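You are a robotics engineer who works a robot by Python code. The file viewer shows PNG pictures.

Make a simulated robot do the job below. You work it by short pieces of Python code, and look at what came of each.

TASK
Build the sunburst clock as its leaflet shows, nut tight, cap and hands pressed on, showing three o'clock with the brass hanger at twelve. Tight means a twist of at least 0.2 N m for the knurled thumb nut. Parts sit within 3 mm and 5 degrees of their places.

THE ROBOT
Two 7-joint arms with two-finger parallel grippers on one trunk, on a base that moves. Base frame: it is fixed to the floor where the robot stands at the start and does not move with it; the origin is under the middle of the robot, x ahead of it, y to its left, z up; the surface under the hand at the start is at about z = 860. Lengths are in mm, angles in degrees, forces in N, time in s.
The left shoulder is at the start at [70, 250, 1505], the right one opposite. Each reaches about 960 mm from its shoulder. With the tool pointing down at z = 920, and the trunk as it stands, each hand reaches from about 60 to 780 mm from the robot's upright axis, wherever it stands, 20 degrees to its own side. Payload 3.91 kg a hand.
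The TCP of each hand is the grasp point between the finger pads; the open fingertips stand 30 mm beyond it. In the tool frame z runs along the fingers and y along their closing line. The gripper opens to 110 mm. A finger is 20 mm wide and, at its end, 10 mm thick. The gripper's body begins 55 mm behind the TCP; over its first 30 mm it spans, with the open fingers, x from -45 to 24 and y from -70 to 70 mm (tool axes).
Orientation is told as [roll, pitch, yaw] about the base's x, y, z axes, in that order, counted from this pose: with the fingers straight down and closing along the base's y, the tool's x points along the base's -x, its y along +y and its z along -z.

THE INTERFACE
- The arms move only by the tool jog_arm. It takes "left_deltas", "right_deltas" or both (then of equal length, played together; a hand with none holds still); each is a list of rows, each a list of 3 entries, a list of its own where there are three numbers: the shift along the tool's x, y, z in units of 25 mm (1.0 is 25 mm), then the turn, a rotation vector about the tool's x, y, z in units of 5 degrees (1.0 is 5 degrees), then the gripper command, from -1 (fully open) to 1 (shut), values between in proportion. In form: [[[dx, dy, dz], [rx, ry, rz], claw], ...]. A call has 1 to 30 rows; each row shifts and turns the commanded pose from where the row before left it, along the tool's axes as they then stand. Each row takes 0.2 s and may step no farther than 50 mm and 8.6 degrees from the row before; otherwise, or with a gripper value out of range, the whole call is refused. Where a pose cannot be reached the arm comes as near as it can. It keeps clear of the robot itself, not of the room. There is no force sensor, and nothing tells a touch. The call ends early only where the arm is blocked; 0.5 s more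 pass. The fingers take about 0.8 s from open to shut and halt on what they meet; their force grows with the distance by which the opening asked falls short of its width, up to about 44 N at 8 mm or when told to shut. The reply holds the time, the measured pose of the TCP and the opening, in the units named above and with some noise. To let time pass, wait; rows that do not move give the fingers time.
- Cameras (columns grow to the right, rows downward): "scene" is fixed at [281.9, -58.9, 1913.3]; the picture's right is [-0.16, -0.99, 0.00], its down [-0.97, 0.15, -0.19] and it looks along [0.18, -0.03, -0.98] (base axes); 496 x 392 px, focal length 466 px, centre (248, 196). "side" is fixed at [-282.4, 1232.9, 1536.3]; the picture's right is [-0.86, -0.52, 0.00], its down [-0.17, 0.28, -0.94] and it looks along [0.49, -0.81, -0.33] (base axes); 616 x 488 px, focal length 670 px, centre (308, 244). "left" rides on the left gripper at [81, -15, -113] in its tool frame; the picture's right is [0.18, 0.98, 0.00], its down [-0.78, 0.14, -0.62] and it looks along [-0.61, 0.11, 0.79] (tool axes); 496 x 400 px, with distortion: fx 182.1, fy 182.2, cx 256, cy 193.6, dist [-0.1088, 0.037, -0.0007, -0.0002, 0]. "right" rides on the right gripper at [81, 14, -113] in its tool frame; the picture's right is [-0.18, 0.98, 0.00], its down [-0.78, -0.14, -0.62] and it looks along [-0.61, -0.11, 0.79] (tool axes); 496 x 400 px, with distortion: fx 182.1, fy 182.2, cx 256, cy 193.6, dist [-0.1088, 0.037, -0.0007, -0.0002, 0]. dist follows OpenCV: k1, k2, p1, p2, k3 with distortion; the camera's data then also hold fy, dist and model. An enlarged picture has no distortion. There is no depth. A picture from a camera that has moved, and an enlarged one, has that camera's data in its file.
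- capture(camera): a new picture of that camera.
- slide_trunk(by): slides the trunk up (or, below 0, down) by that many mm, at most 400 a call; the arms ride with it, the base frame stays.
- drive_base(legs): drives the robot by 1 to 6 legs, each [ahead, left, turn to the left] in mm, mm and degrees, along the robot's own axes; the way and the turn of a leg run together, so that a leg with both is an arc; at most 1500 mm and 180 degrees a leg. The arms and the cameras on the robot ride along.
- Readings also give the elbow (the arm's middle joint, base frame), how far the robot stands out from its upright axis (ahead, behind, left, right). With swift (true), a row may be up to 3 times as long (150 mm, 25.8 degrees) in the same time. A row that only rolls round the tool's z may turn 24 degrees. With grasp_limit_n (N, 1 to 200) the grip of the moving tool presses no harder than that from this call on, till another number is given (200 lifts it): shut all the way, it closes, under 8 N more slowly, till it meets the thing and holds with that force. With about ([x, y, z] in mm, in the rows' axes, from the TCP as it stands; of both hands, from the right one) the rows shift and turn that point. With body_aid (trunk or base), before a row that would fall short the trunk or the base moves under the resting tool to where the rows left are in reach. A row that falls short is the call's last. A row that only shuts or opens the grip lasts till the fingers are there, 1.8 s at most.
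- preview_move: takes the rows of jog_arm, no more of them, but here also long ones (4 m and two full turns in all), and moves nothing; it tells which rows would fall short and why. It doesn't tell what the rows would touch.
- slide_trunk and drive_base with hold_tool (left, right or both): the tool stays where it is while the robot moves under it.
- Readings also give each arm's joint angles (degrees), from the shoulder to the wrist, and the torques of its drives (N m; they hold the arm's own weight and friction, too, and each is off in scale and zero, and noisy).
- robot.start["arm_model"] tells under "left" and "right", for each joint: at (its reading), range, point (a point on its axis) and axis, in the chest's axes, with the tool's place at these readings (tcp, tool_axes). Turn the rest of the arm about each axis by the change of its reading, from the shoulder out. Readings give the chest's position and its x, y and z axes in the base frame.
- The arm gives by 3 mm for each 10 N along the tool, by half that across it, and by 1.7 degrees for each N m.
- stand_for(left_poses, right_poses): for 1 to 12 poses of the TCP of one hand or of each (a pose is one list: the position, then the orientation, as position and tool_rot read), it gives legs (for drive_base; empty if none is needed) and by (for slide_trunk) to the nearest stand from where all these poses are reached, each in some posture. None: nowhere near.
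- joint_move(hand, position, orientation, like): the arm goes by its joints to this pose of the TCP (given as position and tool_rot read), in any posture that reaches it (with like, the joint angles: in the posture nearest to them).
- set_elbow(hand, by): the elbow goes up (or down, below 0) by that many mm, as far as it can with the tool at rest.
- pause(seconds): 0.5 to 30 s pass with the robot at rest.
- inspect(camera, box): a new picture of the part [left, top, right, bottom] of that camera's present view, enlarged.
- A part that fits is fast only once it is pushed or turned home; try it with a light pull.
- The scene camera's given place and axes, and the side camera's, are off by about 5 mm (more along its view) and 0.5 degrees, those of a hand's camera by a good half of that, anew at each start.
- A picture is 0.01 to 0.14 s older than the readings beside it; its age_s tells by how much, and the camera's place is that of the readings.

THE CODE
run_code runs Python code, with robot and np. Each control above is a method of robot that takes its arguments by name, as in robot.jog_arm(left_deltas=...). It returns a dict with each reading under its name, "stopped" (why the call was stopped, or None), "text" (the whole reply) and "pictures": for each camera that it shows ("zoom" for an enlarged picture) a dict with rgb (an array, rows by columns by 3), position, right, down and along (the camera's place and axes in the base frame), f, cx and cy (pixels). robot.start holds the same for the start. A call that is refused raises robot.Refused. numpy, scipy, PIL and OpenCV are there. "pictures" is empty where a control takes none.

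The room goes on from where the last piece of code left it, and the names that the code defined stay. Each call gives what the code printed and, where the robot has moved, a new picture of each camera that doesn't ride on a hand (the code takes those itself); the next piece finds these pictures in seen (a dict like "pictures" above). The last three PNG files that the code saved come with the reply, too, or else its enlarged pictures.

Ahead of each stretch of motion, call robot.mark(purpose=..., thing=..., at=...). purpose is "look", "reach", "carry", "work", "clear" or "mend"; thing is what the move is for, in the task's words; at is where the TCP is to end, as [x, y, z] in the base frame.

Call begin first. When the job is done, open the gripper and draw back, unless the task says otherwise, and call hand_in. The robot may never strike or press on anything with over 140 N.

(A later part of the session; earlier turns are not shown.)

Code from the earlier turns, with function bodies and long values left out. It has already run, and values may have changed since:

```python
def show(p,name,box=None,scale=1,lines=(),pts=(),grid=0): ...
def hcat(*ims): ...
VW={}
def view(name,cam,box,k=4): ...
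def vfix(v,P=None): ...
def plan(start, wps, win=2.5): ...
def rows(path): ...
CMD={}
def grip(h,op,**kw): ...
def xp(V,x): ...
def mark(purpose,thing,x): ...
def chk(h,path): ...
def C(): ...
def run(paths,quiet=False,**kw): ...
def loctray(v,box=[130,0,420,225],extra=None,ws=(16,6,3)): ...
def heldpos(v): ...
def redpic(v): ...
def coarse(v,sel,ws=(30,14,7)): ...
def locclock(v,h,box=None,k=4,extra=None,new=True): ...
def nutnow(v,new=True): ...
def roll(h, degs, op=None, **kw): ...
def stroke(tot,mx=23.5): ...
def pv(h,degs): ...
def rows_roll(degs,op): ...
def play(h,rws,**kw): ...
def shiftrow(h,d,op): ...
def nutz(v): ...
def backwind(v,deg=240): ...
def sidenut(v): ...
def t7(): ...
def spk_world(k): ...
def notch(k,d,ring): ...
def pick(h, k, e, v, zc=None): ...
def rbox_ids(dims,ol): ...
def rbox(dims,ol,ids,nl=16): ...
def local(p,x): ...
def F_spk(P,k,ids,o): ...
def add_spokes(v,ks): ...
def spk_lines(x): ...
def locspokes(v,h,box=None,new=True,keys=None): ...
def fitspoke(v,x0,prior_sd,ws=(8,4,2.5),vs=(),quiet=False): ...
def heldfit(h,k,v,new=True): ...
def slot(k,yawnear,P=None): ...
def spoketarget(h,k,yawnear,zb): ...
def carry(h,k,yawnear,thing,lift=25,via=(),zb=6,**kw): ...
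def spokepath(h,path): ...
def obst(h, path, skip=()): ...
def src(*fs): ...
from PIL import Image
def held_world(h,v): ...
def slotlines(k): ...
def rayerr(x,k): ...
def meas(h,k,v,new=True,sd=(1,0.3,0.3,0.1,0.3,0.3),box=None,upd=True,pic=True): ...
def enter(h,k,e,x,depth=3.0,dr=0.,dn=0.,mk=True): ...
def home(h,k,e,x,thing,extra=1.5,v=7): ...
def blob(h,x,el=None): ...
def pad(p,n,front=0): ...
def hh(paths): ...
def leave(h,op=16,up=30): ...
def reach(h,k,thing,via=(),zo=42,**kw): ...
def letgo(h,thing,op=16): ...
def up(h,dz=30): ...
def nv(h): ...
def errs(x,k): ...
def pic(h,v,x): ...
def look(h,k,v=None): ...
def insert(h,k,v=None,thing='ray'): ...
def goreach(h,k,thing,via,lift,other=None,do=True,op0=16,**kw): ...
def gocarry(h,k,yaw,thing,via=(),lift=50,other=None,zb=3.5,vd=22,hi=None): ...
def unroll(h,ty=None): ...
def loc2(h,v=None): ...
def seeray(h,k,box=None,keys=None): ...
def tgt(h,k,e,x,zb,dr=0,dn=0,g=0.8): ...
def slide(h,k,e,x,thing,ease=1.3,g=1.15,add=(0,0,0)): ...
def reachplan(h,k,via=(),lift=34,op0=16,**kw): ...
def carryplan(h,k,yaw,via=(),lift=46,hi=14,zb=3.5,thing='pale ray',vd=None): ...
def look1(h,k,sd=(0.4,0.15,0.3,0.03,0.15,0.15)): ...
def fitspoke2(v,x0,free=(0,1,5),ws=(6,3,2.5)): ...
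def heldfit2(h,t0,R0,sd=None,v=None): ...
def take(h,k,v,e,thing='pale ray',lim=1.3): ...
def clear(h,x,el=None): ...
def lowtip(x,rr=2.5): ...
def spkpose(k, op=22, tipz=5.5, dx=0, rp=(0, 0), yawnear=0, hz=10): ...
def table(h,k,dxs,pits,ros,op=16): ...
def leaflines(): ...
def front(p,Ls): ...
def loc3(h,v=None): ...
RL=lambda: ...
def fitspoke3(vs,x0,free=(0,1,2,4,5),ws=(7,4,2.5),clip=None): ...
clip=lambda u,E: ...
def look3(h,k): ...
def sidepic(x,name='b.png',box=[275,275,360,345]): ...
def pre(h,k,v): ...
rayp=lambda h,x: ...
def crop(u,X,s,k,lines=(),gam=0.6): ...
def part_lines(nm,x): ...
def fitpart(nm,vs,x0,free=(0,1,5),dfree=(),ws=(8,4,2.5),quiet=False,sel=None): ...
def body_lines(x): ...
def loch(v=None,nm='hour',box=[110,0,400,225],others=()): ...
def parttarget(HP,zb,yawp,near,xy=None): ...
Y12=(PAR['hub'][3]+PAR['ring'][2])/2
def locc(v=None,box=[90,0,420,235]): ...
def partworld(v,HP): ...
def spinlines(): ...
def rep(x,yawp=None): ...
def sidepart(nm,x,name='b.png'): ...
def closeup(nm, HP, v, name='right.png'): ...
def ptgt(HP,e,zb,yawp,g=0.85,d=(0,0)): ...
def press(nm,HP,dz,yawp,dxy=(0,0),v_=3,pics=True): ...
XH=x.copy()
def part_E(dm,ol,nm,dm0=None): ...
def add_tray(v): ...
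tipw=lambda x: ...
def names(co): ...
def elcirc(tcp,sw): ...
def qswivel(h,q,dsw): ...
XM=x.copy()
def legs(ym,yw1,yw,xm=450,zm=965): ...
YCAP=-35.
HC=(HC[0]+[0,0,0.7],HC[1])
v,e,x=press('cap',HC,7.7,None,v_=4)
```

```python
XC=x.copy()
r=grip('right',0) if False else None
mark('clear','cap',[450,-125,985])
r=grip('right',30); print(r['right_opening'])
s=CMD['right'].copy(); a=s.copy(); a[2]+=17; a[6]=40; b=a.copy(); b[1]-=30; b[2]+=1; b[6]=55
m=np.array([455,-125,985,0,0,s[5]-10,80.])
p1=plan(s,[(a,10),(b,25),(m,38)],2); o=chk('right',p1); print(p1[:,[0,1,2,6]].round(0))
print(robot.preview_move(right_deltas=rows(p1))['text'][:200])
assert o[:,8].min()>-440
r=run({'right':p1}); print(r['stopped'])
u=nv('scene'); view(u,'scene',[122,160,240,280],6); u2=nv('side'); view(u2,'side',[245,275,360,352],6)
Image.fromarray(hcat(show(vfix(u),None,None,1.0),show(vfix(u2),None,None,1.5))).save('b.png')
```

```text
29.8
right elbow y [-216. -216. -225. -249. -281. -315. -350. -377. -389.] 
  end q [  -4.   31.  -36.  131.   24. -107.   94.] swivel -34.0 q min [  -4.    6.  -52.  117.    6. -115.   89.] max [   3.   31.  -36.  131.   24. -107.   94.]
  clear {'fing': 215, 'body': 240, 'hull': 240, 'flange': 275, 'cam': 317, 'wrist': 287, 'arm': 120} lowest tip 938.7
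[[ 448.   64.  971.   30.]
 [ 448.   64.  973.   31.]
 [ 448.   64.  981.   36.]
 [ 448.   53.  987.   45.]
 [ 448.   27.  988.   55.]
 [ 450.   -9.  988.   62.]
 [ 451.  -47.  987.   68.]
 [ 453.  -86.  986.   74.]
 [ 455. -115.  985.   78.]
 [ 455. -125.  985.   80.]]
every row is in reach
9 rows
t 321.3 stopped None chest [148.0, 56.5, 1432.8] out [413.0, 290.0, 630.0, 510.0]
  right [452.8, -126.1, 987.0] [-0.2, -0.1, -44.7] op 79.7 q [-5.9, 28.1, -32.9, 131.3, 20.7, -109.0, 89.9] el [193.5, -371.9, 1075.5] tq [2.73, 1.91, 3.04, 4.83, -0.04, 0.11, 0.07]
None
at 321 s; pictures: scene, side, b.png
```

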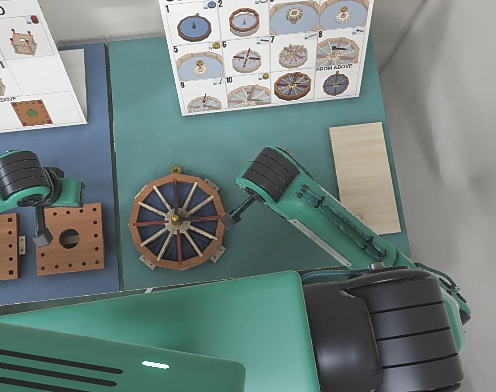

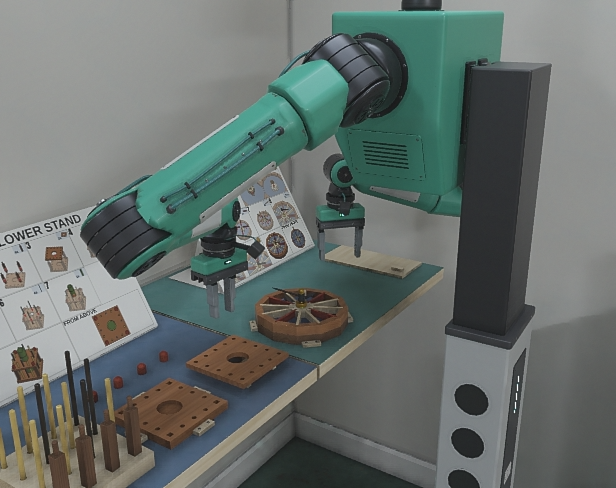

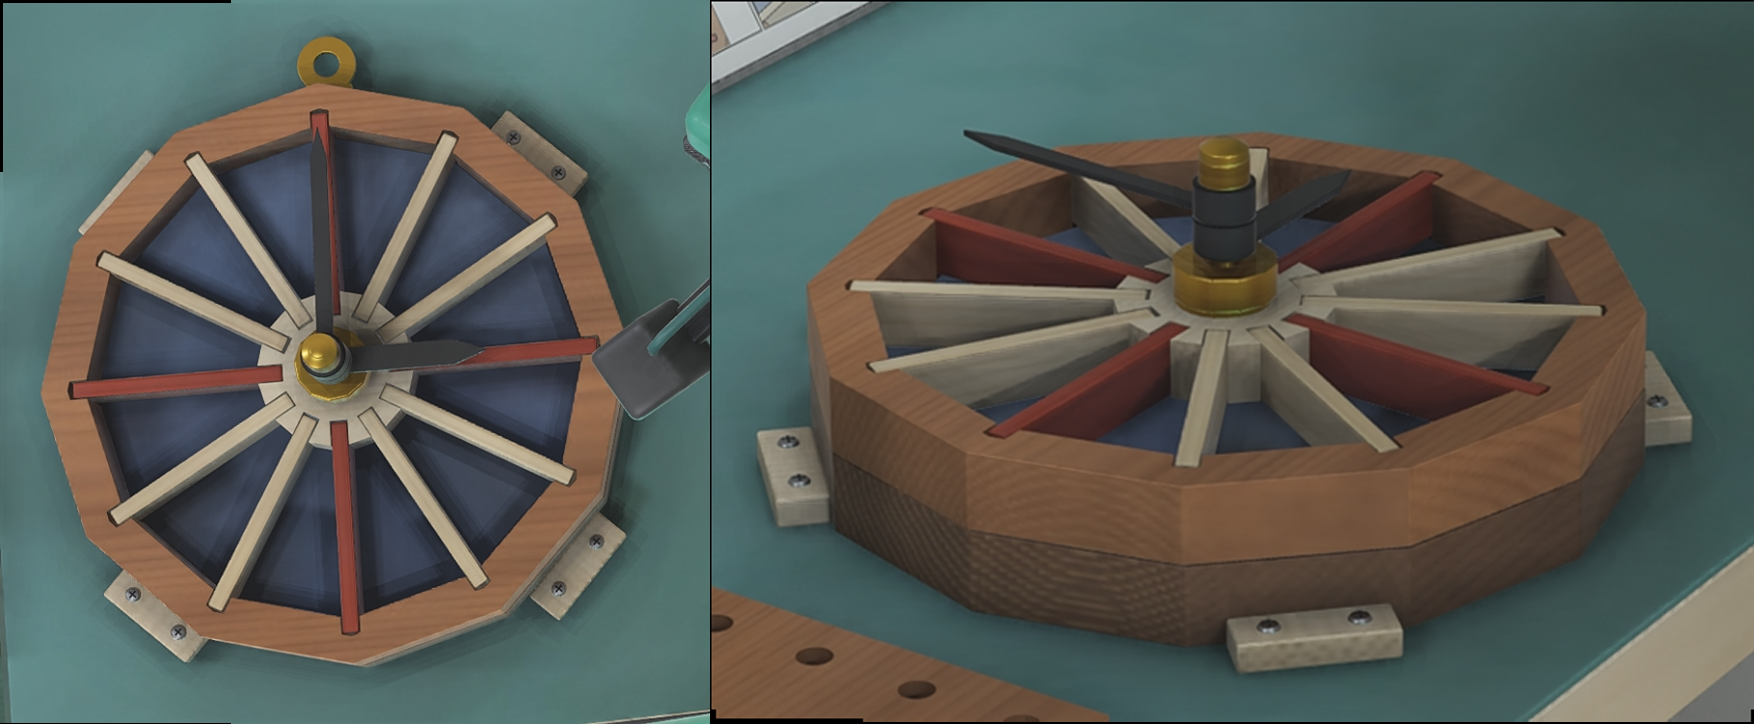

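```python
for nm,x0 in(('min',XM),('hour',XH)):
    x0=x0.copy(); x0[:2]=C()[:2]; x0[3:5]=0
    xx,_=fitpart(nm,[u,u2],x0,free=(2,5),ws=(10,6,3)); print(nm,xx.round(2),'angle from hanger %.2f'%(xx[5]-Y12))
    if nm=='min': XM2=xx
    else: XH2=xx
xx,_=fitpart('cap',[u,u2],np.r_[C()[:2],933,0,0,0],free=(0,1,2),ws=(6,3)); print('cap',xx.round(2),C()[:2])
ul=nv('scene'); view(ul,'scene',[165,0,380,120],6)
Image.fromarray(show(VW[ul],None,None,1.3)).save('leaf.png')
Image.fromarray(hcat(show(vfix(u),None,None,1.0,part_lines('min',XM2)+part_lines('hour',XH2)),show(vfix(u2),None,None,1.5,part_lines('min',XM2)+part_lines('hour',XH2)+part_lines('cap',xx)))).save('b.png')
```

```text
n [70, 77] of [76, 81] mad px 0.32
min [448.84  62.81 923.9    0.     0.    -4.92] angle from hanger -1.14
n [64, 58] of [73, 73] mad px 0.6
hour [448.84  62.81 914.38   0.     0.   -93.84] angle from hanger -90.06
n [46, 24] of [46, 24] mad px 0.19
cap [448.8   62.71 932.77   0.     0.     0.  ] [448.84  62.81]
at 321 s; pictures: leaf.png, b.png
```

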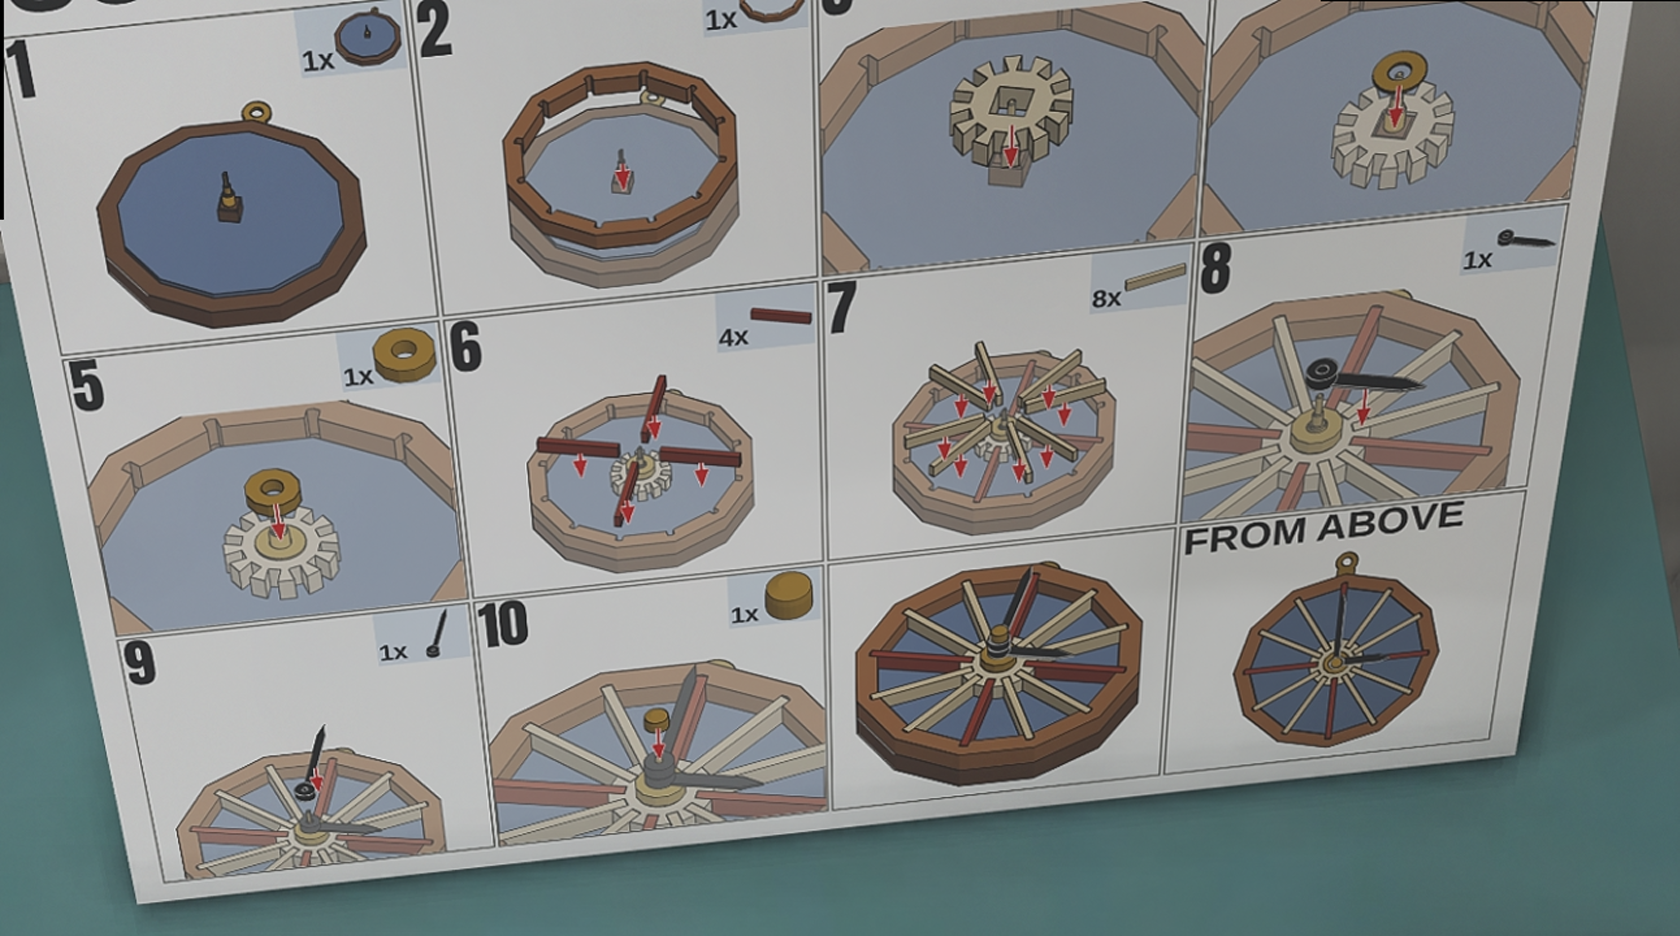

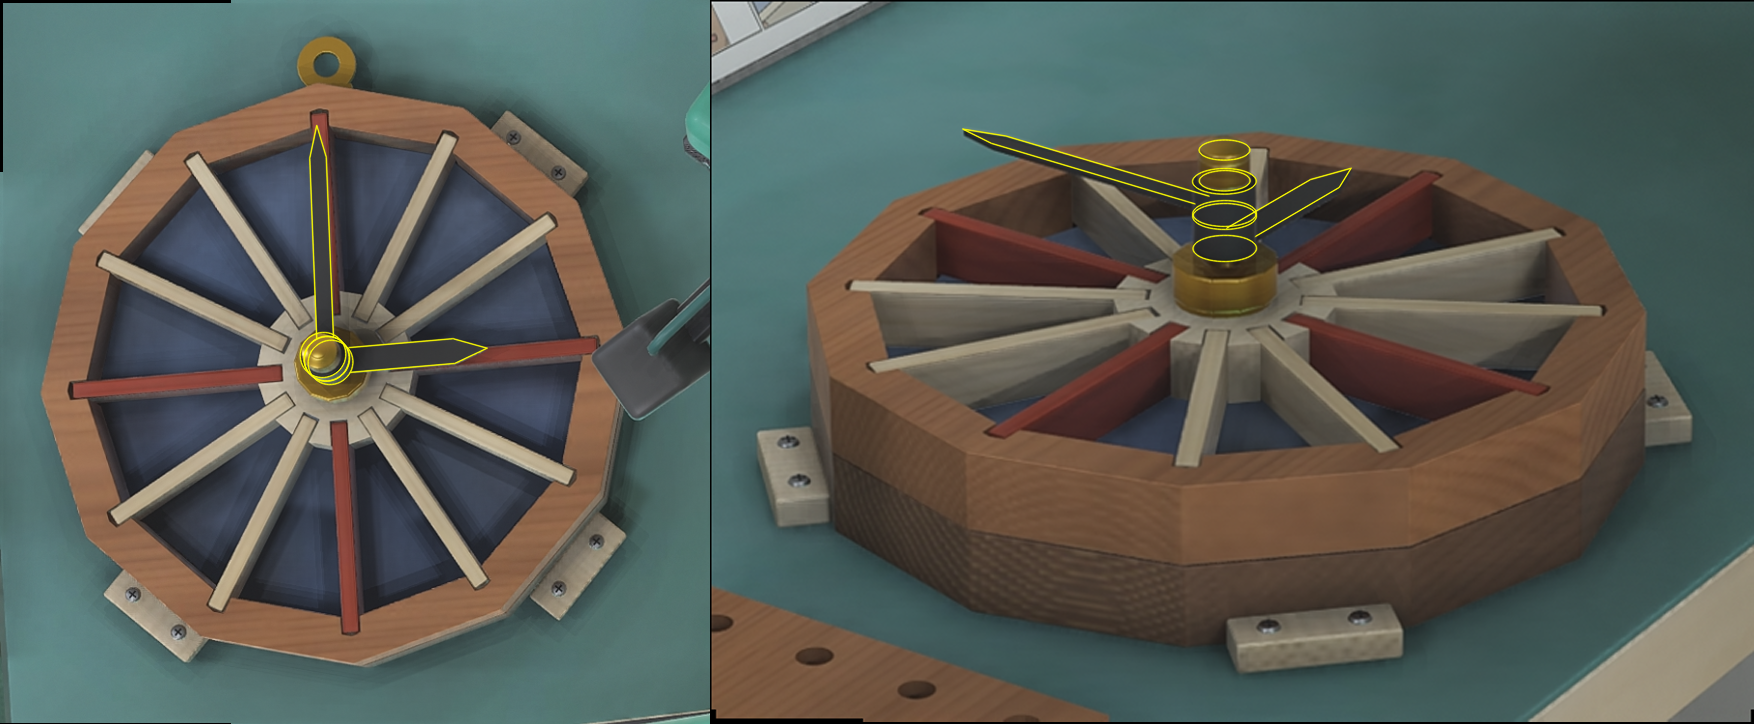

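Request:
hand_in()

```text
Handed in.
```

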